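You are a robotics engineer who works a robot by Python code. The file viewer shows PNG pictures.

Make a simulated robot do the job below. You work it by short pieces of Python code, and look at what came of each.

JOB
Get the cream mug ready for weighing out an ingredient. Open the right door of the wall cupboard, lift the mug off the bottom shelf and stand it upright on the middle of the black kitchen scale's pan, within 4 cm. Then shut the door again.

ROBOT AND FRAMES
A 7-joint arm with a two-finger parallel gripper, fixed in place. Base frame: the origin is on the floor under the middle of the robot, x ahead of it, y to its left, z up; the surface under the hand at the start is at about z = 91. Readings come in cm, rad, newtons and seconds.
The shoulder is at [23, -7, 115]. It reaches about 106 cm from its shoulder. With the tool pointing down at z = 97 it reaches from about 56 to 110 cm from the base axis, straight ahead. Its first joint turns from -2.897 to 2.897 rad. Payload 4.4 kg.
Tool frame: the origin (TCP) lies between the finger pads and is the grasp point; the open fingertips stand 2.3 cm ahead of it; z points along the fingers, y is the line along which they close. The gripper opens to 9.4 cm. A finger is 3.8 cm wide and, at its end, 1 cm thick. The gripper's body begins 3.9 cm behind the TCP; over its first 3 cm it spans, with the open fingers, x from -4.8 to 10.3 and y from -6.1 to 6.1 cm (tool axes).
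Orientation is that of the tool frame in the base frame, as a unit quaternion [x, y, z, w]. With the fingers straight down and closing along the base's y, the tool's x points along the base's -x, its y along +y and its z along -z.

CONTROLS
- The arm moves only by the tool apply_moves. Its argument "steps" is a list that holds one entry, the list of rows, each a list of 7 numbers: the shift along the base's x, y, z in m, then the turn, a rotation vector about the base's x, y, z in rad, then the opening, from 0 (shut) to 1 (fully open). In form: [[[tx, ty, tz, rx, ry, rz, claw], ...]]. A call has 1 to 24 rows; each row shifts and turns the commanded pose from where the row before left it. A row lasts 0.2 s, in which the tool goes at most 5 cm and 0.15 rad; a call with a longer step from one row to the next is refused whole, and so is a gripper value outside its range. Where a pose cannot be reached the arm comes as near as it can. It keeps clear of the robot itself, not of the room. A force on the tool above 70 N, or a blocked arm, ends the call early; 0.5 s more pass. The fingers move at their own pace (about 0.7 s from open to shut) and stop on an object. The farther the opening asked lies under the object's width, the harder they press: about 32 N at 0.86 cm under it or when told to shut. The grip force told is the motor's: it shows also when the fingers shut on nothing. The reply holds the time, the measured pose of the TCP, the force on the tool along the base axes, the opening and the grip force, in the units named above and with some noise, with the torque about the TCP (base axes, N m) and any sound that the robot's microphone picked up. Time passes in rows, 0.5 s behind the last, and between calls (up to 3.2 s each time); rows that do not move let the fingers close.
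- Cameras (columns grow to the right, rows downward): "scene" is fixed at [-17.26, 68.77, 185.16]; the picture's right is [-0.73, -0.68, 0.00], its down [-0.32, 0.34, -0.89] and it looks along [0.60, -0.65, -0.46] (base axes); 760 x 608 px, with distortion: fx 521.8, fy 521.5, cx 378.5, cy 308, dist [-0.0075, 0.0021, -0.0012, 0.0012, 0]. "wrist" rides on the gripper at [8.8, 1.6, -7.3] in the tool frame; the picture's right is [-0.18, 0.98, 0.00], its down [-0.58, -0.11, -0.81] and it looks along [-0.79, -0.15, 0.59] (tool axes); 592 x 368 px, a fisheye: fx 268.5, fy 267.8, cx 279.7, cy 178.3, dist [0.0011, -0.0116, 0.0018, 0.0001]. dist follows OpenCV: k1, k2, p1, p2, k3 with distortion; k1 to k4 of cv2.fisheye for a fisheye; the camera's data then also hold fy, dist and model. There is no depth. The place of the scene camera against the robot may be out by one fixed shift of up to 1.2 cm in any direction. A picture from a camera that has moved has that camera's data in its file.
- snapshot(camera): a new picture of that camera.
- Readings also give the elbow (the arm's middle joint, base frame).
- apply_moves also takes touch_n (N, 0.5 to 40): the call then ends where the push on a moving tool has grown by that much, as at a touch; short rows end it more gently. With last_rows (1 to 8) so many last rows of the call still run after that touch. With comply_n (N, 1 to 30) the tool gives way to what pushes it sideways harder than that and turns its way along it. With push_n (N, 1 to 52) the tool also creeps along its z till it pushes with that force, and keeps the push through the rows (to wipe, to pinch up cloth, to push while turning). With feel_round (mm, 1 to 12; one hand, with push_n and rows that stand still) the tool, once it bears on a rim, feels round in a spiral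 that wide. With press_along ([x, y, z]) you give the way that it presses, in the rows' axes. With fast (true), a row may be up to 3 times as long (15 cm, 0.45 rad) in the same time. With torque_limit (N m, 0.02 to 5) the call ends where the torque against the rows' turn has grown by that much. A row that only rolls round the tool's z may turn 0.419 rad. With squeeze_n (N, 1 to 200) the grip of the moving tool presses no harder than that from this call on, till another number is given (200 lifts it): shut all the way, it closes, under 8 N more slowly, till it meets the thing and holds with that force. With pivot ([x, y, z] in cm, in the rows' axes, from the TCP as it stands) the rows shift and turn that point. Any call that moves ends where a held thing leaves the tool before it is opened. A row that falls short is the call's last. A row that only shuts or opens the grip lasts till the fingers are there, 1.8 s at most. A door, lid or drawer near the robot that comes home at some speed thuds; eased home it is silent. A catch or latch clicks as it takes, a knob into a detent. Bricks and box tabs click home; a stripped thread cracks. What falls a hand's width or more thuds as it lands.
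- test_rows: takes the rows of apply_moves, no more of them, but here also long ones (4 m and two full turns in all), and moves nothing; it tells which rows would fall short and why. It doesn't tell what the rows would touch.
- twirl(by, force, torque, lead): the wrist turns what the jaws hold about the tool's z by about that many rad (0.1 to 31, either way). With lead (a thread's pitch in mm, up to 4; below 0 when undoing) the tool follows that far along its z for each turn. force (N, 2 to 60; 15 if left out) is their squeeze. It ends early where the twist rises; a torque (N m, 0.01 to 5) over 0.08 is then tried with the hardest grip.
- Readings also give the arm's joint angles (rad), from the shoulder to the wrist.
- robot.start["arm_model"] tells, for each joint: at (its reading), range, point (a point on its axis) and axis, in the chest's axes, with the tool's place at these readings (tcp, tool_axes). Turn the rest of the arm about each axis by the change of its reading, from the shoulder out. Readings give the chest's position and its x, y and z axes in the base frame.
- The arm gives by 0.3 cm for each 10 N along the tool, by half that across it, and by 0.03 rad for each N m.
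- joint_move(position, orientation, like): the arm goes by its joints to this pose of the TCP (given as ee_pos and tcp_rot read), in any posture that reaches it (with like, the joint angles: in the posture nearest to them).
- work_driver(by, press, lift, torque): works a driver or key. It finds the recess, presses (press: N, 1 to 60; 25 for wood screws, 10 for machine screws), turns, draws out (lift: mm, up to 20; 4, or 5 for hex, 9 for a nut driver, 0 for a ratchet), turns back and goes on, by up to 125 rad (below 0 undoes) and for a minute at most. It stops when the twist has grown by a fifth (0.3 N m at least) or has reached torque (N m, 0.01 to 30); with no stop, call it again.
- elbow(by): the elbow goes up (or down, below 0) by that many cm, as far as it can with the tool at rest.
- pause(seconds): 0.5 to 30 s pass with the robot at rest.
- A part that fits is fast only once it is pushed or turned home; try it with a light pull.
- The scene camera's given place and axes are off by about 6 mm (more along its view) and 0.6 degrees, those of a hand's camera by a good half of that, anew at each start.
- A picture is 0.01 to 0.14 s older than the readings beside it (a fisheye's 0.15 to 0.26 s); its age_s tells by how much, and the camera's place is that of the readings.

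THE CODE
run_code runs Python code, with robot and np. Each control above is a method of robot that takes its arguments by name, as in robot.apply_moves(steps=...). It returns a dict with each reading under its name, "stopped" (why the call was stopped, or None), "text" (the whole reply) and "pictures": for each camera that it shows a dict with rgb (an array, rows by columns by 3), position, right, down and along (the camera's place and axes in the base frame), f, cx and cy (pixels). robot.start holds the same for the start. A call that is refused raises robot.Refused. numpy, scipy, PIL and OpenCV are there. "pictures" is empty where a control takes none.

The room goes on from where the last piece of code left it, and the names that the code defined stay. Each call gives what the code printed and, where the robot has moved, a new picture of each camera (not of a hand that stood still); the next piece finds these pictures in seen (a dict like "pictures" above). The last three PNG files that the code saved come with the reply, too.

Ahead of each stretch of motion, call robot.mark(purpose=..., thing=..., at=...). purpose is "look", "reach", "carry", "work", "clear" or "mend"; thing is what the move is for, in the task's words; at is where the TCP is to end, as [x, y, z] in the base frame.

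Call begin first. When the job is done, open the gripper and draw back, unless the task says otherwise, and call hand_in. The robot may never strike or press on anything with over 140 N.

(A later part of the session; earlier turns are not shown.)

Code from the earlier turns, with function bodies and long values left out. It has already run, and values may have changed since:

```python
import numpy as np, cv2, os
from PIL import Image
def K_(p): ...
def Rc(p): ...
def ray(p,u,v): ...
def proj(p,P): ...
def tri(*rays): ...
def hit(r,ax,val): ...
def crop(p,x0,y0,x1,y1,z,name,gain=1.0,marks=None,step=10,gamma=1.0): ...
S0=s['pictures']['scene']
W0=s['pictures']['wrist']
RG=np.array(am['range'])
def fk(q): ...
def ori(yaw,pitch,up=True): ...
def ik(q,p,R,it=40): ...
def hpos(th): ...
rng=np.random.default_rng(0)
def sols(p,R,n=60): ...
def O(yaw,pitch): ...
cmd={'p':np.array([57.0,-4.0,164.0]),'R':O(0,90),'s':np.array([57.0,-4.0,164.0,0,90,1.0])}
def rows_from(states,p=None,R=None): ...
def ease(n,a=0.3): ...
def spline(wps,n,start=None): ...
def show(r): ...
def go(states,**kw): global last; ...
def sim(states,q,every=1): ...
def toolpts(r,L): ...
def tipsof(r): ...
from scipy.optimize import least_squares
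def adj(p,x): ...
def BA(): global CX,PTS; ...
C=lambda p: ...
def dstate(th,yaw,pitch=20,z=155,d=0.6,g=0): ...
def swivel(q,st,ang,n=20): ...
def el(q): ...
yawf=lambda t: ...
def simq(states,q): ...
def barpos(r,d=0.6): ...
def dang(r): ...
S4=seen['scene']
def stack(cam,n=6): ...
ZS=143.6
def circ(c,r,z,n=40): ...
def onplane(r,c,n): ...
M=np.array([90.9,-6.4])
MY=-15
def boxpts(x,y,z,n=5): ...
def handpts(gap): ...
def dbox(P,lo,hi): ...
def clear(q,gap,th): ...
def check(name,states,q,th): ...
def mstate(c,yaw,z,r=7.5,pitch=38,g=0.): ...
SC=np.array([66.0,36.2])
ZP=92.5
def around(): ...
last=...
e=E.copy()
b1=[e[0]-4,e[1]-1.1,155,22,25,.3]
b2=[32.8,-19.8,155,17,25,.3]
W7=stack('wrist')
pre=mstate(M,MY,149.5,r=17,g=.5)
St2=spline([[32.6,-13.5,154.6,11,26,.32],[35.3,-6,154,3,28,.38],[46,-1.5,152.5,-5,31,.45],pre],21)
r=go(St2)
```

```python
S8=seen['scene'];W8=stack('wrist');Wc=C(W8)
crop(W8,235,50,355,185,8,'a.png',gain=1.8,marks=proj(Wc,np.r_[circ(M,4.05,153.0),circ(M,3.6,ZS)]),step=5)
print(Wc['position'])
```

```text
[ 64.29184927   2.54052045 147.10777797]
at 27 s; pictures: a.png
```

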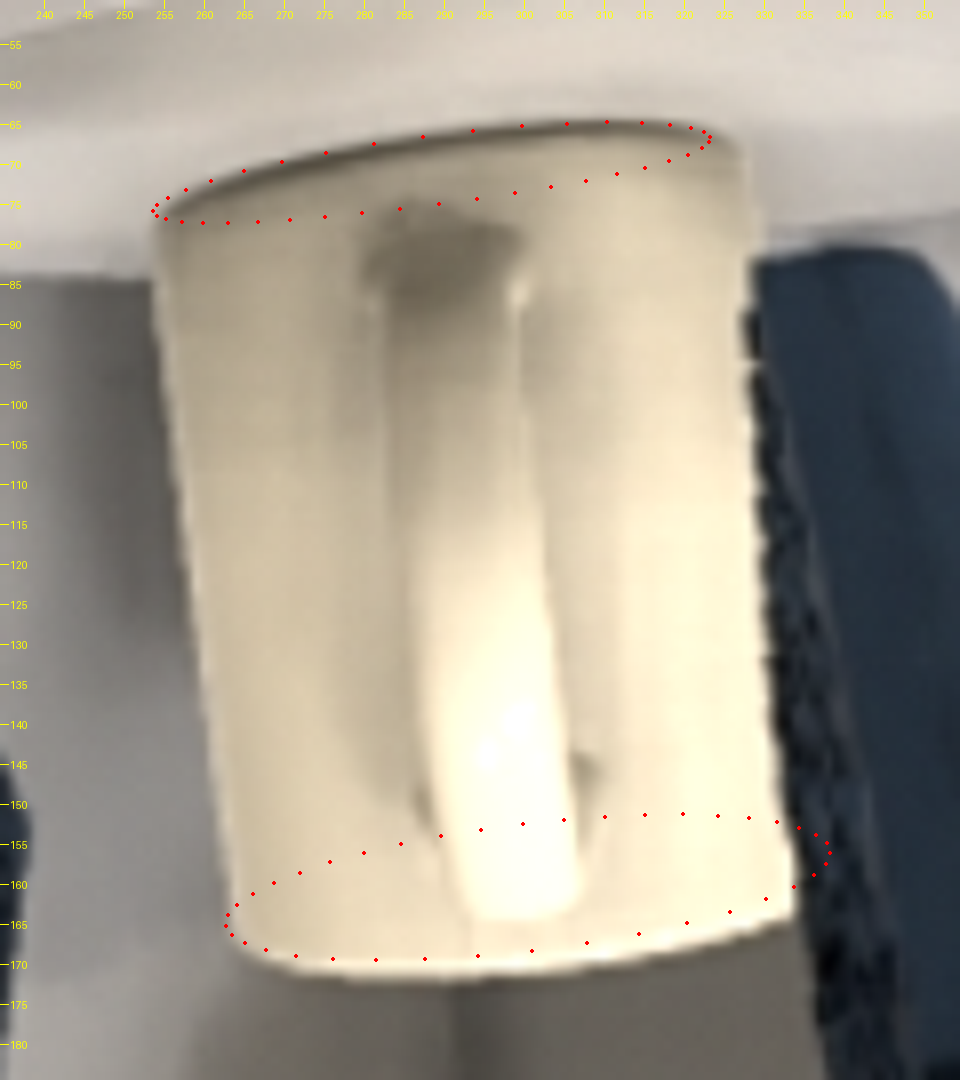

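```python
def az(p,uv):
    o,d=ray(p,*uv); return np.arctan2(d[1],d[0])
def x2(o1,a1,o2,a2):
    d1=np.array([np.cos(a1),np.sin(a1)]);d2=np.array([np.cos(a2),np.sin(a2)])
    t=np.linalg.solve(np.c_[d1,-d2],o2[:2]-o1[:2]); return o1[:2]+t[0]*d1,t
Sc=C(S4)
wl,wr=az(Wc,(253.8,86)),az(Wc,(328.3,77)); sl,sr=az(Sc,(253.2,208)),az(Sc,(284.7,206))
sl2,sr2=az(Sc,(249.4,177.7)),az(Sc,(282.7,175.8))
Mc,t=x2(Wc['position'],(wl+wr)/2,Sc['position'],(sl+sr+sl2+sr2)/4); print(Mc,t,'r',t[0]*np.sin((wr-wl)/2),t[1]*np.sin((sl-sr)/2),t[1]*np.sin((sl2-sr2)/2), t[0]*np.sin((wl+wr)/2-az(Wc,(262.6,162))))
hw=[az(Wc,uv) for uv in ((290.6,90),(293.9,120),(297.5,150),(299.5,160))]; print(np.degrees(hw),np.degrees((wl+wr)/2))
Hh,t=x2(Wc['position'],np.mean(hw),Sc['position'],az(Sc,(278.1,199))); print(Hh,np.linalg.norm(Hh-Mc),np.degrees(np.arctan2(*(Mc-Hh)[::-1])))
u=(Mc-Hh)/np.linalg.norm(Mc-Hh)
for nm,uv,rr in (('rim',(300,171),4.05),('base',(289,66.2),3.6),('htop',(300,164.3),5.7),('hbot',(289.5,77.5),5.0)):
    print(nm,onplane(ray(Wc,*uv),Mc-rr*u,np.r_[u,0]).round(2))
nrm=np.r_[-u[1],u[0],0]
for uv in ((272.5,186.5),(275,187),(277,192),(278.1,199),(278,205),(276,211),(273,211.5)):
    P=onplane(ray(Sc,*uv),Mc,nrm); print(uv,'r',round(float((Mc-P[:2])@u),2),'z',round(P[2],2))
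print('shelf edge',[hit(ray(Wc,*uv),0,78.7).round(2) for uv in ((290,14),(292,43),(500,327),(500,341))])
crop(W8,235,0,355,185,6,'a.png',gain=1.3,step=5)
```

```text
[90.38084786 -6.11162697] [ 27.48627844 131.3046047 ] r 3.76391539433424 3.920143379963144 4.029300052274711 4.036727465139046
[-18.69193777 -18.86263369 -18.93369061 -18.7762183 ] -18.3475697742897
[83.14425437 -3.88328112] 7.571909312091634 -17.11503617272226
rim [ 86.46  -5.08 153.09]
base [ 86.97  -4.97 143.67]
htop [ 84.92  -4.48 152.1 ]
hbot [ 85.61  -4.61 144.83]
(272.5, 186.5) r 4.21 z 151.6
(275, 187) r 6.04 z 151.9
(277, 192) r 7.2 z 150.98
(278.1, 199) r 7.57 z 149.38
(278, 205) r 7.13 z 147.8
(276, 211) r 5.24 z 145.8
(273, 211.5) r 2.89 z 145.02
shelf edge [array([ 78.7 ,  -1.71, 141.86]), array([ 78.7 ,  -1.86, 143.62]), array([ 78.7 ,  12.81, 163.92]), array([ 78.7 ,  13.58, 165.84])]
at 27 s; pictures: a.png
```

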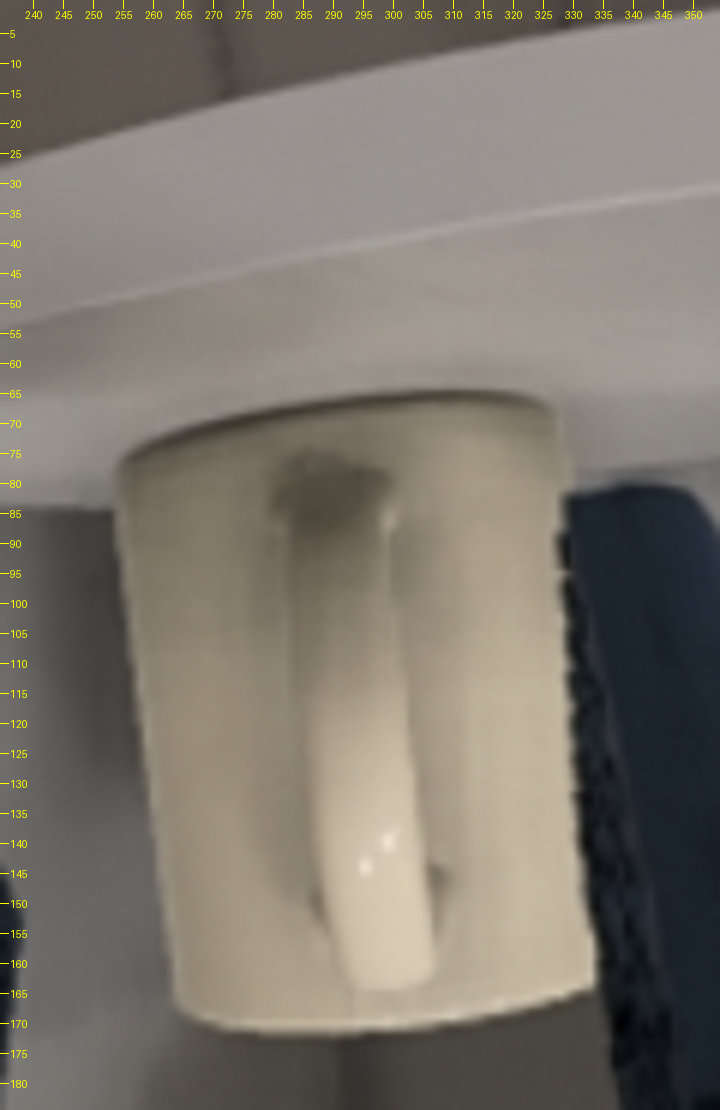

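```python
M=np.array([90.6,-6.22]); MY=-17.3; ZG=149.4; RG_=7.65
gr=mstate(M,MY,ZG,r=RG_,g=.42)
St=spline([gr],10)
qg=check('grasp',St,np.array(last['joint angles']),90)
lift=mstate(M,MY,ZG+2,r=RG_+1)
for yaw in (0,20,35):
  for mid in ([70,0],[71,8]):
    pl=mstate(SC,yaw,ZP+5.8,r=RG_)
    Cs=spline([lift,mstate(mid,-14,151,r=RG_),mstate([67,24],yaw/2,134,r=RG_),mstate(SC,yaw,108,r=RG_),pl],22,start=gr)
    print(yaw,mid); check('carry',Cs,qg,90)
    print([tuple(el(x).round(0).tolist()) for x in simq(Cs,qg)[::3]])
    print(robot.test_rows(steps=[rows_from([gr]+list(Cs))])['text'])
```

```text
grasp {'door': 5.3, 'shelf': 2.9, 'shelf2': 5.5, 'side': 5.0} el [ 28.5   2.4 160.5] [ 1.7  -0.21  1.65  1.66 -0.11  0.6   0.41] dq 0.12
0 [70, 0]
  carry {'door': 5.5, 'shelf': 3.6, 'shelf2': 4.2, 'side': 5.1, 'counter': 2.2} el [ 12.2  33.7 135.4] [ 1.23 -1.07  2.12  2.17  0.62 -0.06  0.74] dq 0.31
[(28.0, 2.0, 161.0), (21.0, 4.0, 160.0), (8.0, 9.0, 156.0), (5.0, 10.0, 154.0), (6.0, 16.0, 152.0), (8.0, 26.0, 145.0), (11.0, 32.0, 138.0), (12.0, 34.0, 135.0)]
would fall short: row 19, 20, 21, 22, 23 (row 19: the arm would meet the robot's body; short by 3.2 cm and 0.0 rad; another posture of the arm reaches the last pose)
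0 [71, 8]
  carry {'door': 5.5, 'shelf': 3.6, 'shelf2': 4.2, 'side': 5.1, 'counter': 2.2} el [ 12.1  33.7 135.2] [ 1.22 -1.08  2.11  2.17  0.53 -0.05  0.83] dq 0.26
[(28.0, 2.0, 161.0), (22.0, 3.0, 161.0), (10.0, 10.0, 156.0), (6.0, 11.0, 155.0), (6.0, 16.0, 152.0), (8.0, 26.0, 145.0), (11.0, 32.0, 138.0), (12.0, 34.0, 135.0)]
would fall short: row 19, 20, 21, 22, 23 (row 19: the arm would meet the robot's body; short by 4.3 cm and 0.0 rad; another posture of the arm reaches the last pose)
20 [70, 0]
  carry {'door': 5.5, 'shelf': 3.6, 'shelf2': 4.2, 'side': 5.1, 'counter': 2.2} el [ 23.8  29.2 144.5] [ 1.52 -0.82  2.42  2.33  0.33 -0.52  0.56] dq 0.31
[(28.0, 2.0, 161.0), (21.0, 4.0, 160.0), (8.0, 8.0, 156.0), (5.0, 8.0, 156.0), (9.0, 9.0, 157.0), (16.0, 17.0, 155.0), (22.0, 26.0, 149.0), (24.0, 29.0, 144.0)]
would fall short: row 19, 20, 21, 22, 23 (row 19: joint 3, 7 at its end (1 is at the shoulder); short by 1.1 cm and 0.0 rad; another posture of the arm reaches the last pose)
20 [71, 8]
  carry {'door': 5.5, 'shelf': 3.6, 'shelf2': 4.2, 'side': 5.1, 'counter': 2.2} el [ 22.5  29.9 143.7] [ 1.48 -0.84  2.37  2.33  0.28 -0.51  0.64] dq 0.26
[(28.0, 2.0, 161.0), (22.0, 3.0, 161.0), (10.0, 10.0, 156.0), (6.0, 8.0, 156.0), (10.0, 9.0, 157.0), (16.0, 17.0, 154.0), (21.0, 26.0, 148.0), (22.0, 30.0, 144.0)]
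would fall short: row 19, 20, 21, 22, 23 (row 19: joint 3, 7 at its end (1 is at the shoulder); short by 1.2 cm and 0.017 rad; another posture of the arm reaches the last pose)
35 [70, 0]
  carry {'door': 5.5, 'shelf': 3.6, 'shelf2': 4.2, 'side': 5.1, 'counter': 2.2, 'bowl': 2.7} el [ 31.3  26.  147.1] [ 1.75 -0.74  2.56  2.39  0.02 -0.74  0.48] dq 0.42
[(28.0, 2.0, 161.0), (21.0, 4.0, 160.0), (8.0, 8.0, 156.0), (5.0, 6.0, 156.0), (12.0, 3.0, 159.0), (24.0, 9.0, 159.0), (30.0, 21.0, 152.0), (31.0, 26.0, 147.0)]
every row is in reach
35 [71, 8]
  carry {'door': 5.5, 'shelf': 3.6, 'shelf2': 4.2, 'side': 5.1, 'counter': 2.2, 'bowl': 2.7} el [ 30.4  26.7 146.6] [ 1.71 -0.75  2.52  2.39 -0.01 -0.74  0.53] dq 0.42
[(28.0, 2.0, 161.0), (22.0, 3.0, 161.0), (10.0, 10.0, 156.0), (6.0, 6.0, 156.0), (13.0, 3.0, 160.0), (24.0, 10.0, 159.0), (29.0, 22.0, 151.0), (30.0, 27.0, 147.0)]
every row is in reach
at 27 s; pictures: scene, wrist
```

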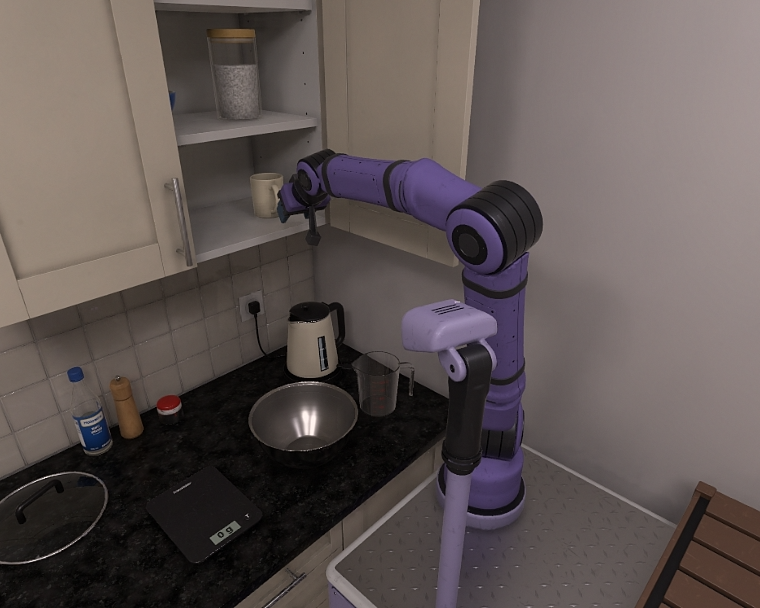

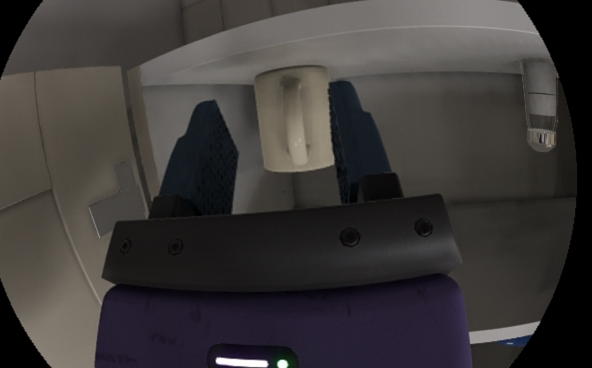

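```python
robot.mark(purpose="reach",thing="cream mug",at=[round(float(v),1) for v in gr[:3]])
g0=list(gr); g0[5]=0
r=go(list(St)+[g0]*4,squeeze_n=200); r9=r
```

```text
stopped: None
t: 30.1
ee_pos: [83.22, -3.87, 149.42]
tcp_rot: [0.136, 0.888, -0.068, 0.434]
wrist_force: [-0.9, -0.2, 0.6]
mean force: [-1.07, 0.0, 0.72]
wrist_torque: [0.06, -0.03, 0.01]
finger_gap: 1.38
finger_force: 31.1
joint angles: [1.679, -0.215, 1.623, 1.663, -0.108, 0.595, 0.412]
elbow: [28.45, 2.31, 160.49]
joints allow a turn about the tool's z of: [3.491, -3.665]
chest position: [23.02, 0.07, 115.04]
chest axes: [[1.0, 0.0, -0.0011], [0.0, 1.0, 0.0001], [0.0011, -0.0001, 1.0]]
err [-0.08  0.08  0.02] [-0.003 -0.001 -0.003]
at 30 s; pictures: scene, wrist
```

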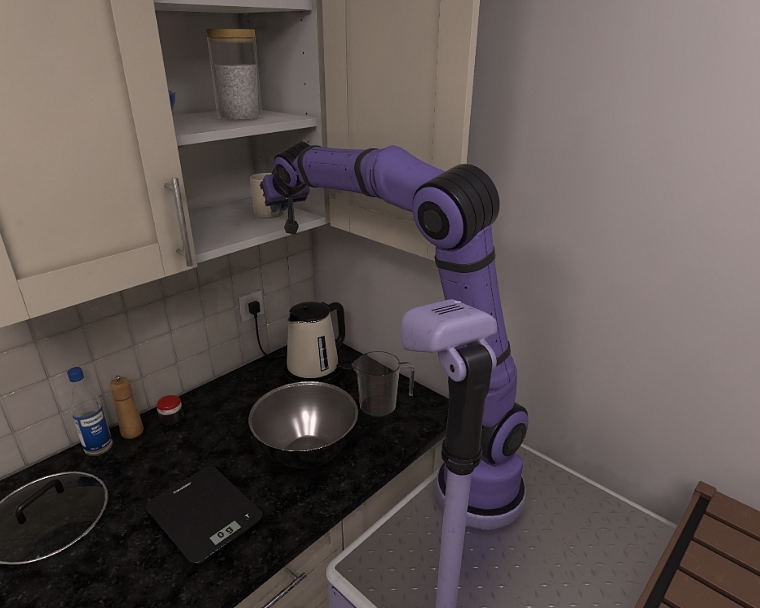

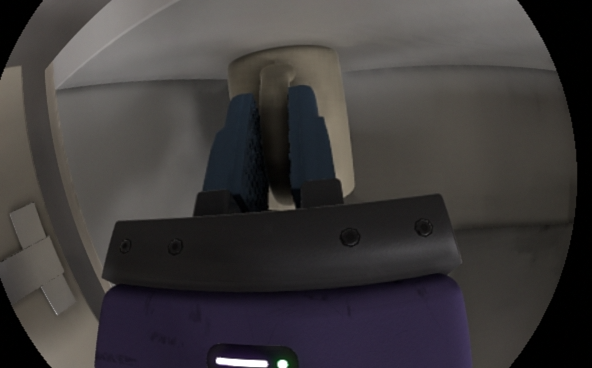

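```python
W9=stack('wrist'); S9=seen['scene']; qg=np.array(last['joint angles'])
lift=mstate(M,MY,ZG+2.2,r=RG_+2)
ql=simq(spline([lift],5),qg)[-1]
for y_exit,yaw_exit in ((1,-10),(4,0),(8,5),(10,15)):
  for my,myaw,mz in ((14,25,136),(20,35,132),(24,40,130)):
    for yaw in (38,):
        Cs=spline([mstate([71,y_exit],yaw_exit,151,r=RG_),mstate([68,my],myaw,mz,r=RG_),mstate(SC,yaw,104,r=RG_)],60,start=lift)
        print(y_exit,yaw_exit,my,myaw,mz,end=''); check('',Cs,ql,90)
```

```text
1 -10 14 25 136   {'door': 5.5, 'shelf': 5.1, 'shelf2': 4.2, 'side': 5.7, 'bowl': 3.5} el [ 34.3  17.2 153.4] [-1.19  0.52 -0.38  2.41  0.06 -0.64  0.22] dq 0.17
1 -10 20 35 132unreachable rows 8
   {'door': -6.7, 'bar': 2.9, 'shelf': 5.1, 'shelf2': 4.2, 'side': 5.7, 'bowl': 2.2} el [ 68.3 -15.8 122.9] [-2.86 -1.39 -1.66  2.43  0.7  -1.34 -1.48] dq 0.52
1 -10 24 40 130   {'door': 5.5, 'shelf': 5.1, 'shelf2': 4.2, 'side': 5.7, 'bowl': 3.5} el [ 24.9  25.3 148.7] [ 1.53 -0.71  2.25  2.41  2.85  0.68 -2.38] dq 1.47
4 0 14 25 136   {'door': 5.5, 'shelf': 5.1, 'shelf2': 4.2, 'side': 5.7, 'bowl': 3.5} el [ 32.7  18.6 152.9] [-1.28  0.54 -0.48  2.41 -0.   -0.64  0.31] dq 0.2
4 0 20 35 132unreachable rows 8
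   {'door': -6.8, 'bar': 2.3, 'shelf': 5.1, 'shelf2': 4.2, 'side': 5.7, 'bowl': 2.2} el [ 67.6 -15.9 126.1] [-2.86 -1.32 -1.69  2.43  0.71 -1.28 -1.42] dq 0.39
4 0 24 40 130   {'door': 5.5, 'shelf': 5.1, 'shelf2': 4.2, 'side': 5.7, 'bowl': 3.5} el [ 25.1  25.1 148.9] [-1.6   0.7  -0.88  2.41  2.86  0.68 -2.4 ] dq 1.32
8 5 14 25 136   {'door': 5.5, 'shelf': 5.1, 'shelf2': 4.2, 'side': 5.7, 'bowl': 3.4} el [ 29.5  21.3 151.6] [-1.43  0.6  -0.67  2.41 -0.12 -0.65  0.49] dq 0.22
8 5 20 35 132unreachable rows 7
   {'door': -6.7, 'bar': 2.1, 'shelf': 5.1, 'shelf2': 4.2, 'side': 5.7, 'bowl': 2.2} el [ 68.4 -15.8 122.2] [-2.86 -1.41 -1.65  2.43  0.69 -1.35 -1.49] dq 0.4
8 5 24 40 130   {'door': 5.5, 'shelf': 5.1, 'shelf2': 4.2, 'side': 5.7, 'bowl': 3.5} el [ 25.2  25.1 148.9] [-1.6   0.7  -0.88  2.41  2.86  0.68 -2.4 ] dq 1.22
10 15 14 25 136   {'door': 5.4, 'shelf': 5.1, 'shelf2': 4.2, 'side': 5.7, 'bowl': 3.3} el [ 29.5  21.3 151.6] [-1.43  0.6  -0.67  2.41 -0.12 -0.65  0.49] dq 0.28
10 15 20 35 132   {'door': 5.5, 'shelf': 5.1, 'shelf2': 4.2, 'side': 5.7, 'bowl': 3.5} el [ 25.2  25.1 148.9] [ 1.54 -0.7   2.26  2.41  2.86  0.68 -2.4 ] dq 0.67
10 15 24 40 130   {'door': 5.5, 'shelf': 5.1, 'shelf2': 4.2, 'side': 5.7, 'bowl': 3.5} el [ 25.2  25.1 148.9] [-1.6   0.7  -0.88  2.41  2.86  0.68 -2.4 ] dq 1.38
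at 30 s; pictures: none, as the robot has not moved
```

```python
import time
def mugclear(st,held=ZG-ZS):
    a=np.radians(st[3]); c=np.array(st[:2])+RG_*np.array([np.cos(a),np.sin(a)]); zb=st[2]-held
    P=np.concatenate([circ(c,4.1,zb+h,16) for h in (0,2.4,4.7,7,9.4)])
    return min(dbox(P,(78.7,-16,141.8),(108,60,143.6)).min(),dbox(P,(76.7,22.2,141.8),(78.7,60,215)).min(),dbox(P,(72.2,25.2,144.5),(77,26.4,161.4)).min())
def ik2(q,p,R,lam,w):
    q=np.array(q,float)
    for _ in range(8):
        t,Rt,P,A=fk(q); e=np.r_[(p-t)/100,w*cv2.Rodrigues(R@Rt.T)[0].ravel()]
        if np.linalg.norm(e)<2e-4:break
        J=np.r_[np.cross(A,(t-P)/100).T,w*A.T]; dq=J.T@np.linalg.solve(J@J.T+lam*np.eye(6),e)
        q=np.clip(q+dq*min(1,0.2/max(abs(dq).max(),1e-9)),RG[:,0],RG[:,1])
    return q
def sim2(states,q,lam=1e-4,w=.3):
    Q=[q]
    for st in states: Q.append(ik2(Q[-1],np.array(st[:3]),O(st[3],st[4]),lam,w))
    return np.array(Q)
def cpath(v,n=40):
    ye,yawe,mx,my,myaw,mz,yaw=v
    return spline([mstate([71.5,ye],yawe,151,r=RG_),mstate([mx,my],myaw,mz,r=RG_),mstate(SC,yaw,104,r=RG_)],n,start=lift)
t0=time.time();res=[]
while time.time()-t0<25:
    v=rng.uniform([-1,-15,66,4,0,128,30],[8,10,74,22,30,140,42]); Cs=cpath(v)
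    if min(mugclear(x) for x in Cs)<1.9: continue
    Q=sim2(Cs,ql); res.append(((np.diff(Q,axis=0)**2).sum(),v,Q[-1]))
res.sort(key=lambda x:x[0]); print(len(res))
for c,v,q in res[:8]:
    print(round(c,2),v.round(0),q.round(2),el(q),[round((np.diff(sim2(cpath(v),ql,l,w),axis=0)**2).sum(),2) for l,w in ((2.5e-3,1),(1e-5,.5))])
```

```text
758
0.4 [  6. -12.  72.  19.   1. 136.  31.] [ 1.59 -0.63  2.41  2.39  0.06 -0.56  0.51] [ 26.3  23.  150.7] [np.float64(0.41), np.float64(0.4)]
0.41 [  4. -11.  72.  18.  22. 136.  40.] [-0.36  0.56  0.55  2.41  0.41 -0.75 -0.45] [ 48.3   4.7 152.5] [np.float64(0.41), np.float64(0.41)]
0.41 [  7.  -7.  72.  18.  22. 133.  42.] [-0.43  0.54  0.45  2.41  0.32 -0.72 -0.37] [ 46.9   5.8 153.1] [np.float64(0.41), np.float64(0.42)]
0.42 [  6. -11.  73.  20.   2. 128.  34.] [ 1.63 -0.62  2.43  2.4  -0.02 -0.6   0.51] [ 27.5  22.5 151. ] [np.float64(0.42), np.float64(0.42)]
0.42 [  4. -15.  72.  14.  14. 140.  40.] [-0.27  0.59  0.65  2.41  0.47 -0.78 -0.54] [ 50.1   3.2 151.8] [np.float64(0.42), np.float64(0.43)]
0.43 [  3. -12.  72.   8.   9. 134.  38.] [-0.38  0.56  0.55  2.41  0.46 -0.77 -0.46] [ 48.1   5.2 152.5] [np.float64(0.43), np.float64(0.43)]
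0.43 [  6.  -3.  73.  10.  12. 131.  38.] [-0.26  0.61  0.69  2.41  0.52 -0.81 -0.57] [ 50.6   3.1 151.4] [np.float64(0.43), np.float64(0.43)]
0.43 [  8. -10.  69.  11.  11. 136.  37.] [-0.51  0.53  0.4   2.41  0.43 -0.74 -0.36] [ 45.7   7.4 153.3] [np.float64(0.43), np.float64(0.43)]
at 30 s; pictures: none, as the robot has not moved
```

```python
v=[5,-10,71.5,16,19,135,39]
robot.mark(purpose="carry",thing="cream mug",at=[round(float(x),1) for x in mstate(SC,39,ZP+5.8,r=RG_)[:3]])
r=go(spline([mstate(M,MY,ZG+1.2,r=RG_+.3),lift],6)); r10=r
W10=stack('wrist')
a=np.concatenate([W9['rgb'][20:220,190:380],W10['rgb'][20:220,190:380]],1)
Image.fromarray(np.clip(a*1.5,0,255).astype(np.uint8)).resize((380*4,800),Image.BICUBIC).save('a.png')
ql=np.array(r['joint angles']); Cs=cpath(v,24)
check('carry',cpath(v,60),ql,90)
for st,x in zip(Cs,sim2(Cs,ql)[1:]): print(st.round(1),x.round(2),el(x),round(mugclear(st),1))
print(robot.test_rows(steps=[rows_from(Cs)])['text'])
```

```text
stopped: None
t: 31.6
ee_pos: [81.38, -3.34, 151.48]
tcp_rot: [0.135, 0.889, -0.066, 0.433]
wrist_force: [1.3, 0.6, -2.3]
wrist_torque: [0.04, 0.23, -0.03]
finger_gap: 1.38
finger_force: 31.7
joint angles: [1.477, -0.199, 1.442, 1.655, -0.136, 0.649, 0.428]
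elbow: [26.39, 1.94, 160.89]
joints allow a turn about the tool's z of: [3.491, -3.665]
chest position: [23.02, 0.07, 115.03]
chest axes: [[1.0, 0.0, -0.0012], [0.0, 1.0, 0.0], [0.0012, 0.0, 1.0]]
err [-0.01  0.01 -0.12] [-0.     0.001  0.   ]
  carry {'door': 4.3, 'shelf': 5.1, 'shelf2': 4.2, 'side': 5.7, 'bowl': 3.4} el [ 48.8   4.4 152.3] [-0.34  0.57  0.59  2.41  0.46 -0.77 -0.49] dq 0.07
[ 80.8  -3.1 151.6 -17.3  38.    0. ] [ 1.44 -0.2   1.41  1.66 -0.13  0.65  0.43] [ 26.    2.2 160.8] 2.2
[ 79.1  -2.4 151.6 -17.2  38.    0. ] [ 1.28 -0.23  1.26  1.7  -0.12  0.65  0.42] [ 24.2   2.9 160.7] 2.2
[ 76.3  -1.2 151.6 -16.9  38.    0. ] [ 1.12 -0.28  1.08  1.75 -0.05  0.65  0.38] [ 21.5   4.5 160.3] 2.2
[ 72.9   0.3 151.5 -16.2  38.    0. ] [ 0.98 -0.35  0.94  1.82  0.02  0.66  0.33] [ 18.1   6.3 159.5] 2.1
[ 69.2   2.  151.4 -15.   38.    0. ] [ 0.86 -0.43  0.83  1.88  0.09  0.68  0.29] [ 14.4   7.7 158.5] 2.0
[ 66.    3.8 151.3 -13.2  38.    0. ] [ 0.77 -0.49  0.76  1.92  0.13  0.7   0.26] [ 11.2   8.4 157.5] 2.2
[ 64.2   5.6 151.1 -11.1  38.    0. ] [ 0.71 -0.52  0.73  1.95  0.15  0.71  0.24] [  9.2   8.5 156.9] 3.4
[ 64.    7.2 150.6  -8.2  38.    0. ] [ 0.68 -0.52  0.74  1.96  0.17  0.69  0.22] [  8.9   7.9 157. ] 3.3
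[ 64.    8.6 148.3  -2.8  38.    0. ] [ 0.6  -0.49  0.73  2.01  0.19  0.61  0.16] [  8.7   6.2 157.5] 2.9
[ 64.1  10.  144.9   4.   38.    0. ] [ 0.49 -0.45  0.7   2.09  0.23  0.5   0.07] [  9.1   3.5 158.4] 2.9
[ 64.2  11.3 140.8  11.   38.    0. ] [ 0.36 -0.38  0.65  2.18  0.27  0.38 -0.04] [ 10.5   0.4 159.5] 2.9
[ 64.3  12.7 136.8  16.9  38.    0. ] [ 0.24 -0.31  0.59  2.25  0.31  0.26 -0.14] [ 12.8  -2.2 160.4] 3.3
[ 64.3  14.3 133.4  20.7  38.    0. ] [ 0.16 -0.25  0.58  2.3   0.32  0.15 -0.19] [ 15.4  -3.5 161. ] 5.8
[ 64.1  16.1 130.   24.   38.    0. ] [ 0.09 -0.18  0.58  2.34  0.33  0.05 -0.22] [ 18.4  -4.3 161.5] 8.5
[ 63.9  17.9 126.6  27.2  38.    0. ] [ 0.02 -0.1   0.57  2.38  0.32 -0.06 -0.24] [ 21.8  -4.8 161.7] 11.8
[ 63.5  19.8 123.2  30.2  38.    0. ] [-0.   -0.02  0.6   2.41  0.32 -0.17 -0.27] [ 25.6  -4.7 161.6] 15.2
[ 63.   21.7 119.7  32.8  38.    0. ] [-0.02  0.08  0.64  2.43  0.37 -0.28 -0.34] [ 30.   -4.4 161.2] 18.7
[ 62.5  23.8 116.3  35.1  38.    0. ] [-0.08  0.19  0.65  2.45  0.41 -0.4  -0.4 ] [ 34.8  -3.6 160.1] 22.3
[ 61.9  25.8 113.   36.9  38.    0. ] [-0.14  0.29  0.65  2.45  0.43 -0.51 -0.45] [ 39.2  -2.3 158.6] 25.6
[ 61.3  27.6 110.   38.   38.    0. ] [-0.19  0.39  0.64  2.45  0.44 -0.6  -0.47] [ 43.   -0.6 156.8] 28.7
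[ 60.8  29.2 107.5  38.6  38.    0. ] [-0.24  0.47  0.63  2.43  0.45 -0.68 -0.49] [ 45.9   1.2 155. ] 31.3
[ 60.4  30.4 105.6  38.9  38.    0. ] [-0.28  0.53  0.62  2.42  0.46 -0.74 -0.5 ] [ 47.9   2.7 153.4] 33.2
[ 60.1  31.1 104.4  39.   38.    0. ] [-0.31  0.57  0.62  2.41  0.47 -0.77 -0.51] [ 49.    3.7 152.4] 34.4
[ 60.1  31.4 104.   39.   38.    0. ] [-0.31  0.58  0.62  2.41  0.47 -0.78 -0.51] [ 49.3   4.  152.1] 34.8
every row is in reach
at 32 s; pictures: scene, wrist, a.png
```

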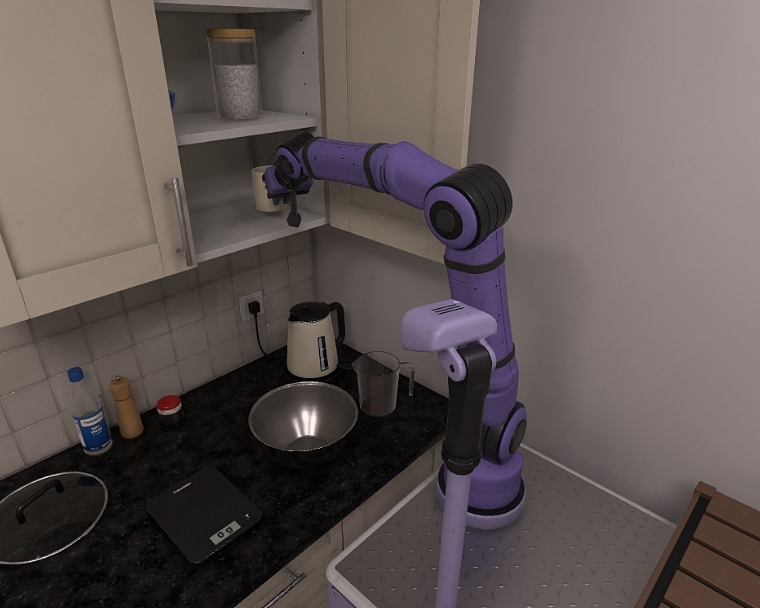

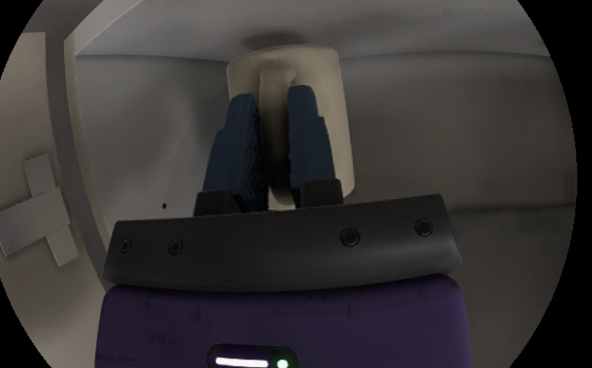

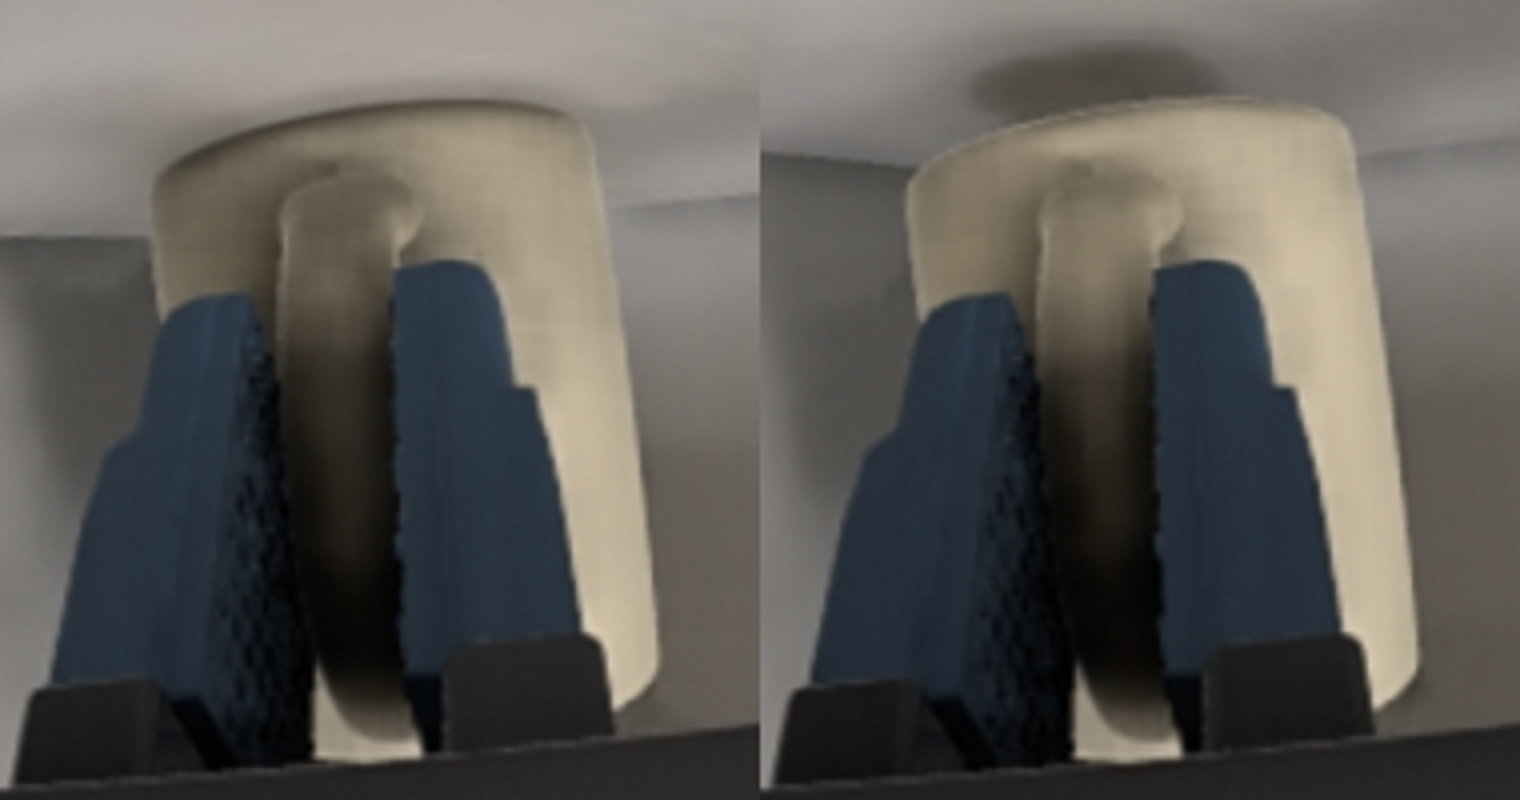

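```python
crop(S0,240,370,370,475,8,'a.png',gamma=.8)
crop(W0,275,0,395,40,9,'b.png',gamma=.8)
ob=[(S0,uv) for uv in ((248.7,422),(358,410),(305,381.5),(303,450.7),(265,394),(340,388.5),(270,446.5),(342,437.5))]+[(W0,uv) for uv in ((285.5,2),(300,17),(333,27.3),(362,20),(380.5,2))]
def f(x): return [np.linalg.norm(hit(ray(C(p),*uv),2,x[2])[:2]-x[:2])-x[3] for p,uv in ob]
o=least_squares(f,[65,7,101,13]); print(o.x.round(2),o.fun.round(2)); BW=o.x[:3]
for z in (92,92.5,93):
  cs=[hit(ray(C(S0),*uv),2,z) for uv in [(211,462.5),(265,515.5),(195,566),(142.5,505.5)]]
  print(np.round(cs,1)[:,:2].tolist(),np.mean(cs,0).round(2))
for v in ([5,-10,71.2,16,19,135,39],[5,-10,71.2,17,16,135,35],[5,-10,71.2,16,14,135,34],[5,-10,71.2,15,13,135,33],[5,-10,71.2,14,12,135,34]):
    print(v); check('carry',cpath(v,60),ql,90)
    print([ (el(Q[-1]).tolist(),round(float((np.diff(Q,axis=0)**2).sum()),2)) for Q in [sim2(cpath(v,n),swivel(ql,lift,a),l,w) for n,a,l,w in ((24,0,1e-4,.3),(48,.03,2.5e-3,1),(48,-.03,1e-5,.5))]])
```

```text
[ 63.82   8.02 102.74  13.12] [-0.16  0.21 -0.12 -0.13 -0.08 -0.14 -0.05 -0.    0.05  0.01  0.03  0.13  0.25]
[[76.2, 27.5], [53.7, 27.9], [53.7, 44.6], [75.5, 45.0]] [64.78 36.26 92.  ]
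[[75.7, 27.8], [53.4, 28.1], [53.3, 44.8], [75.0, 45.1]] [64.33 36.43 92.5 ]
[[75.2, 28.0], [53.0, 28.3], [52.9, 44.9], [74.5, 45.2]] [63.89 36.61 93.  ]
[5, -10, 71.2, 16, 19, 135, 39]
  carry {'door': 4.3, 'shelf': 5.1, 'shelf2': 4.2, 'side': 5.7, 'bowl': 2.7} el [ 48.8   4.4 152.3] [-0.34  0.57  0.59  2.41  0.46 -0.77 -0.49] dq 0.07
[([49.4, 4.0, 152.1], 0.68), ([49.1, 4.2, 152.2], 0.35), ([48.4, 4.8, 152.5], 0.33)]
[5, -10, 71.2, 17, 16, 135, 35]
  carry {'door': 5.5, 'shelf': 5.1, 'shelf2': 4.2, 'side': 5.7, 'bowl': 3.2} el [ 29.5  21.  151.9] [ 1.71 -0.59  2.51  2.4   0.   -0.62  0.43] dq 0.26
[([29.4, 21.0, 151.8], 1.67), ([29.0, 21.4, 151.6], 0.85), ([29.6, 20.9, 151.9], 0.88)]
[5, -10, 71.2, 16, 14, 135, 34]
  carry {'door': 5.5, 'shelf': 5.1, 'shelf2': 4.2, 'side': 5.7, 'bowl': 3.3} el [ 29.   21.3 151.7] [ 1.69 -0.59  2.5   2.4   0.02 -0.61  0.43] dq 0.23
[([28.9, 21.4, 151.7], 1.49), ([28.5, 21.7, 151.5], 0.75), ([29.2, 21.2, 151.8], 0.78)]
[5, -10, 71.2, 15, 13, 135, 33]
  carry {'door': 5.5, 'shelf': 5.1, 'shelf2': 4.2, 'side': 5.7, 'bowl': 3.4} el [ 28.6  21.5 151.6] [ 1.68 -0.6   2.49  2.4   0.05 -0.59  0.43] dq 0.23
[([28.6, 21.5, 151.6], 1.51), ([28.2, 21.9, 151.4], 0.76), ([28.8, 21.4, 151.7], 0.79)]
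[5, -10, 71.2, 14, 12, 135, 34]
  carry {'door': 5.5, 'shelf': 5.1, 'shelf2': 4.2, 'side': 5.7, 'bowl': 3.3} el [ 29.1  21.2 151.8] [ 1.7  -0.59  2.5   2.4   0.03 -0.61  0.43] dq 0.27
[([29.0, 21.3, 151.7], 1.66), ([28.6, 21.6, 151.5], 0.84), ([29.2, 21.2, 151.8], 0.89)]
at 32 s; pictures: a.png, b.png
```

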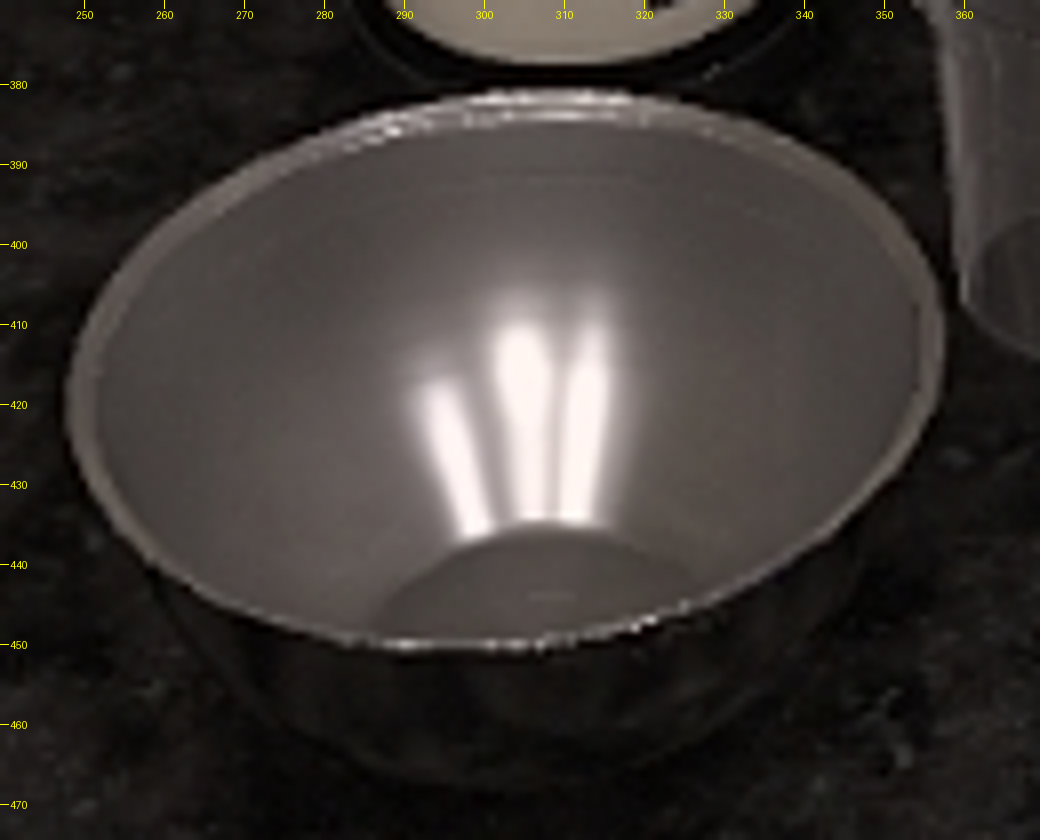

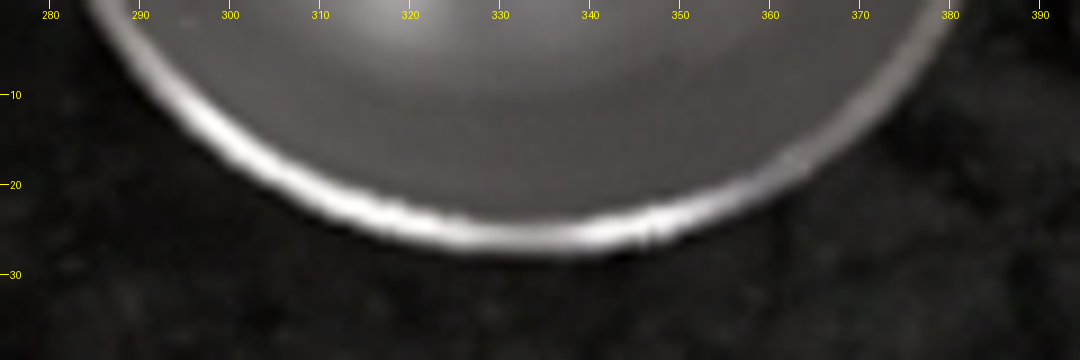

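```python
SC=np.array([65.2,36.4])
t0=time.time();res=[]
while time.time()-t0<40:
    v=rng.uniform([2,-14,69,10,8,130,33],[8,-2,72,22,26,138,40]); Cs=cpath(v,36)
    if min(mugclear(x) for x in Cs)<1.9: continue
    out=[]
    for a in (0,.07,-.07):
        Q=sim2(Cs,swivel(ql,lift,a,2) if a else ql); en=(np.diff(Q,axis=0)**2).sum()
        if en>0.8 or Q[-1][1]<0: break
        out.append((en,min(clear(x,1.4,90)['door'] for x in Q[18::2]),el(Q[-1])[1]))
    if len(out)==3: res.append((min(o[1] for o in out),max(o[0] for o in out),v,[o[2] for o in out]))
res.sort(key=lambda x:-min(x[0],7)+5*x[1]); print(len(res))
for x in res[:10]: print(round(x[0],1),round(x[1],2),x[2].round(1),np.array(x[3]))
```

```text
181
7.2 0.55 [  3.1  -8.4  69.2  17.2  25.  132.2  34.1] [ 9.1  8.4 10. ]
6.8 0.53 [  5.9  -2.4  69.1  17.3  24.5 136.4  36.3] [8.1 7.4 8.9]
7.0 0.58 [  5.5 -10.5  70.8  17.9  25.1 135.7  36. ] [8.9 8.2 9.7]
7.1 0.58 [  6.4 -14.   69.1  10.5  11.3 137.3  36.8] [10.   9.2 11. ]
7.0 0.58 [  5.7 -12.5  69.5  17.3  25.2 135.5  34.7] [ 9.   8.3 10. ]
6.9 0.58 [  2.2  -7.7  69.4  11.2  15.7 133.2  39.4] [ 9.1  8.5 10. ]
7.2 0.6 [  6.2 -13.4  69.1  10.8  12.6 135.7  38.4] [10.   9.3 11. ]
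6.8 0.57 [  7.9 -10.2  70.3  12.8  17.1 133.1  33.9] [ 9.9  9.2 10.9]
7.4 0.61 [  8.  -11.6  69.2  17.3  22.7 134.   39.2] [ 9.6  8.8 10.6]
7.6 0.61 [  6.1  -9.1  69.7  16.3  23.4 135.1  35.9] [10.3  9.6 11.1]
at 32 s; pictures: none, as the robot has not moved
```

```python
v=[4.5,-7,69.5,17.3,25,134.5,34.5]
Cs=cpath(v,24)
check('carry',cpath(v,60),ql,90); print(min(mugclear(x) for x in cpath(v,60)))
outs=[sim2(cpath(v,48),swivel(ql,lift,a,2)) for a in (.06,1e-4,-.06)]; print([el(Q[-1]) for Q in outs])
rw=np.array(rows_from(Cs));mx=np.linalg.norm(rw[:,:3],axis=1).max(),np.linalg.norm(rw[:,3:6],axis=1).max();print(mx)
tx=robot.test_rows(steps=[rw.tolist()])['text'];print(tx)
if 'every row' in tx and mx[0]<.05 and mx[1]<.15 and all(4<el(Q[-1])[1]<14 for Q in outs):
    robot.mark(purpose="carry",thing="cream mug",at=[round(float(x),1) for x in mstate(SC,v[-1],ZP+5.8,r=RG_)[:3]])
    r=go(Cs); r11=r
```

```text
carry {'door': 5.5, 'shelf': 5.1, 'shelf2': 4.2, 'side': 5.7, 'bowl': 3.6} el [ 45.2   8.3 153.2] [-0.54  0.53  0.42  2.41  0.54 -0.77 -0.38] dq 0.07
1.9506116390831494
[array([ 46. ,   7.7, 153. ]), array([ 45.2,   8.2, 153.2]), array([ 44.3,   9. , 153.5])]
(np.float64(0.042546352900891225), np.float64(0.12934222934765185))
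every row is in reach
stopped: None
t: 37.6
ee_pos: [58.86, 32.15, 104.06]
tcp_rot: [-0.265, 0.859, 0.128, 0.419]
wrist_force: [-0.4, 0.7, -3.1]
wrist_torque: [-0.11, 0.17, 0.0]
finger_gap: 1.37
finger_force: 31.6
joint angles: [-0.538, 0.531, 0.428, 2.41, 0.555, -0.775, -0.394]
elbow: [45.38, 8.5, 153.28]
joints allow a turn about the tool's z of: [4.887, -3.491]
chest position: [23.03, 0.12, 115.03]
chest axes: [[1.0, 0.0, -0.0013], [0.0, 1.0, -0.0003], [0.0013, 0.0003, 1.0]]
err [-0.04  0.08  0.06] [-0.002 -0.001 -0.005]
at 38 s; pictures: scene, wrist
```

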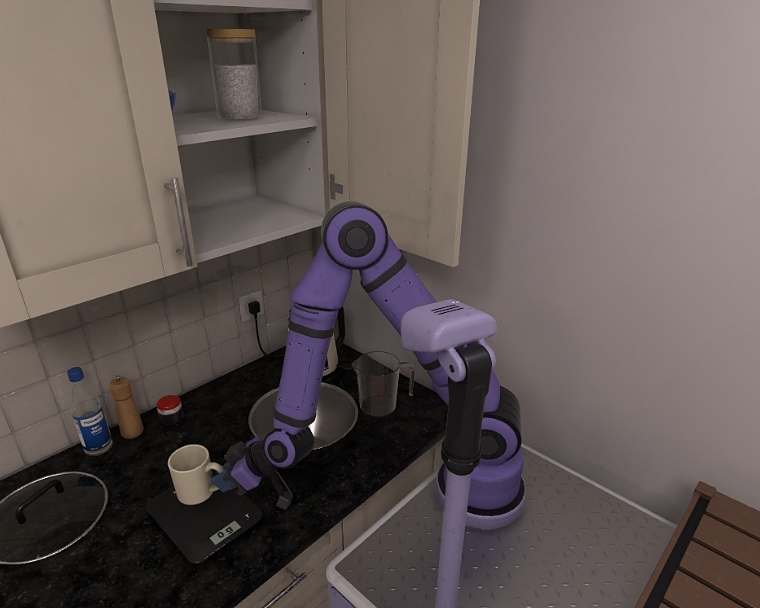

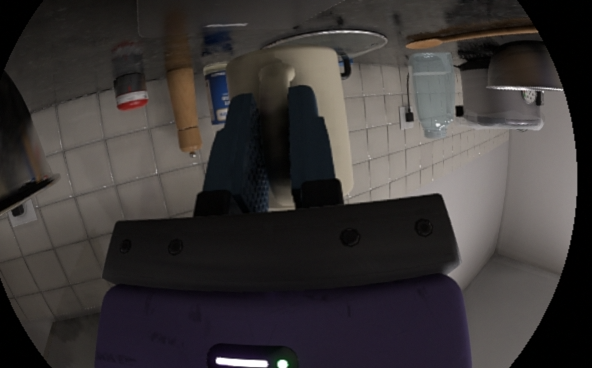

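```python
S11=seen['scene'];W11=stack('wrist')
crop(W11,120,0,320,70,6,'a.png',gain=2)
print('logo',tri(ray(C(S0),181.8,487.3),ray(C(W0),420.2,4.2),ray(C(W11),227,25.5)))
mc=np.array(r11['ee_pos'][:2])+RG_*np.array([np.cos(np.radians(34.3)),np.sin(np.radians(34.3))])
crop(S11,135,420,325,575,6,'b.png',gamma=.7,marks=proj(C(S11),np.r_[circ(mc,4.05,104.06+3.6),circ(mc,3.6,104.06-5.8),circ(mc,3.6,92.4)]))
```

```text
logo (array([73.94, 36.3 , 92.41]), [0.25, 0.0, 0.25])
at 38 s; pictures: a.png, b.png
```

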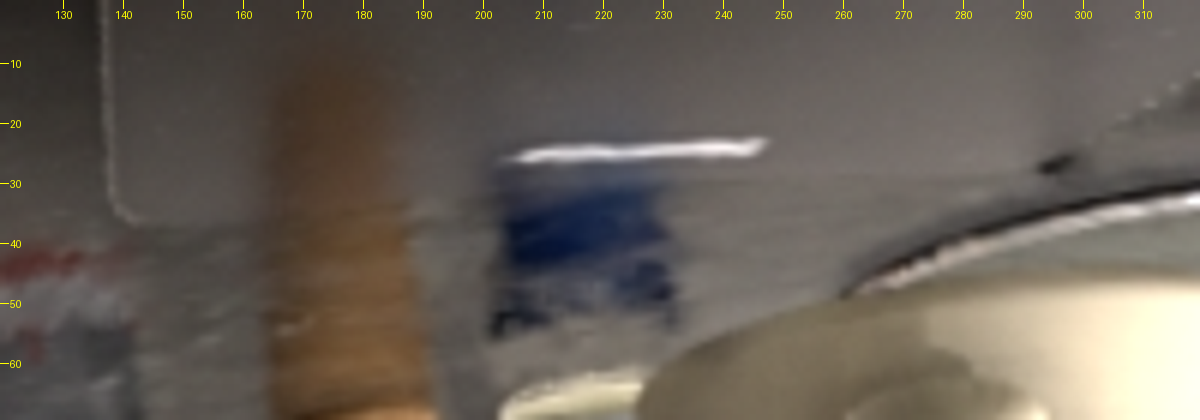

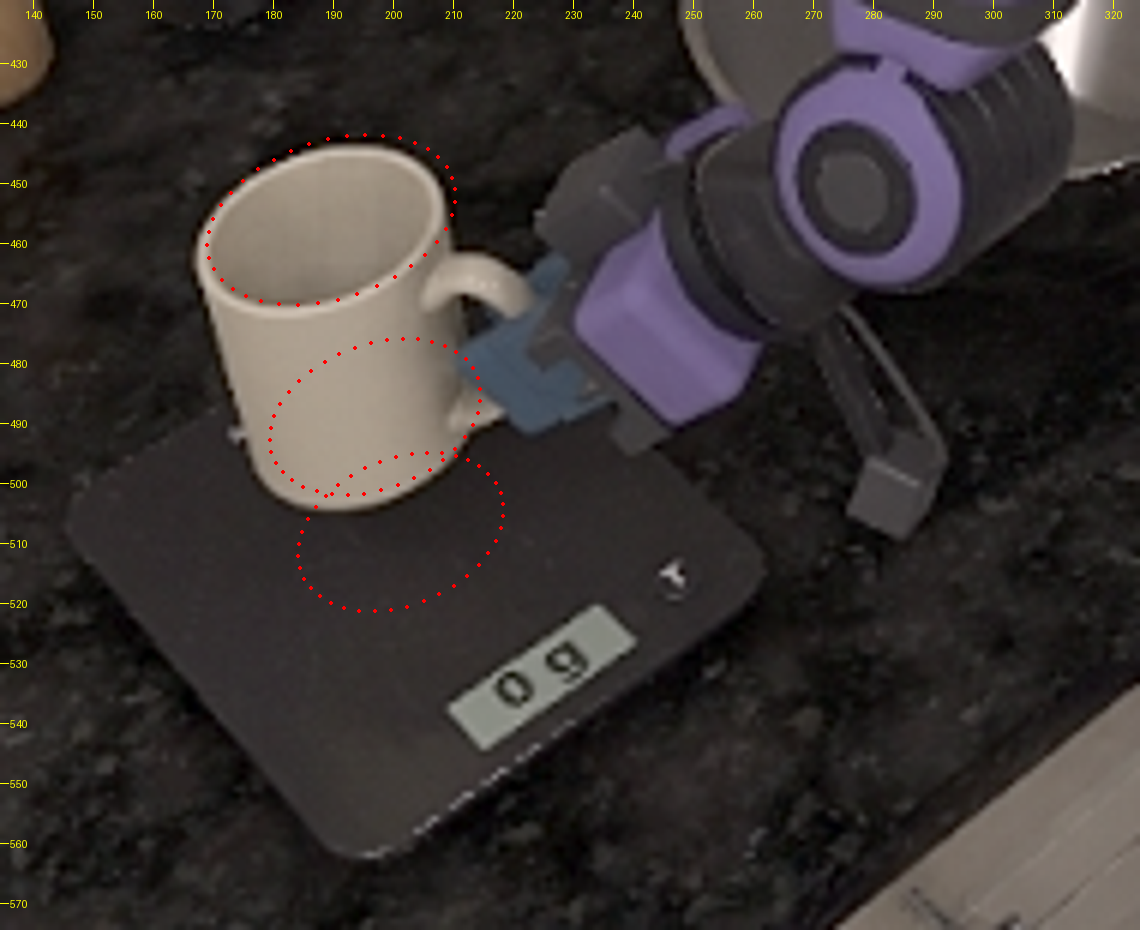

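```python
zs=[103.6,102.6,101.6,100.6,100.0,99.6,99.3]+list(np.arange(99.1,97.2,-0.15))
s0=cmd['s'].copy()
St=[[s0[0]-min(1,(104-z)/3)*.1,s0[1]-min(1,(104-z)/3)*.35,z,s0[3],s0[4],0] for z in zs]
r=go(St,touch_n=3.5); r12=r
```

```text
stopped: stopped in row 15: the force on the tool changed by as much as was asked; the commanded pose now lies on the row's line, as far along as the tool got
t: 41.8
ee_pos: [58.76, 31.84, 98.4]
tcp_rot: [-0.264, 0.858, 0.13, 0.421]
wrist_force: [0.5, -1.2, 0.0]
wrist_torque: [-0.01, -0.07, -0.09]
finger_gap: 1.37
finger_force: 32.3
joint angles: [-0.546, 0.681, 0.408, 2.41, 0.469, -0.923, -0.339]
elbow: [49.98, 10.99, 148.85]
joints allow a turn about the tool's z of: [4.887, -4.189]
chest position: [23.04, 0.12, 115.03]
chest axes: [[1.0, 0.0, -0.0013], [0.0, 1.0, -0.0003], [0.0013, 0.0003, 1.0]]
stopped in row 15: the force on the tool changed by as much as was asked; the commanded pose now lies on the row's line, as far along as the tool got
err [-0.04  0.12  1.1 ] [ 0.003 -0.004 -0.005]
at 42 s; pictures: scene, wrist
```

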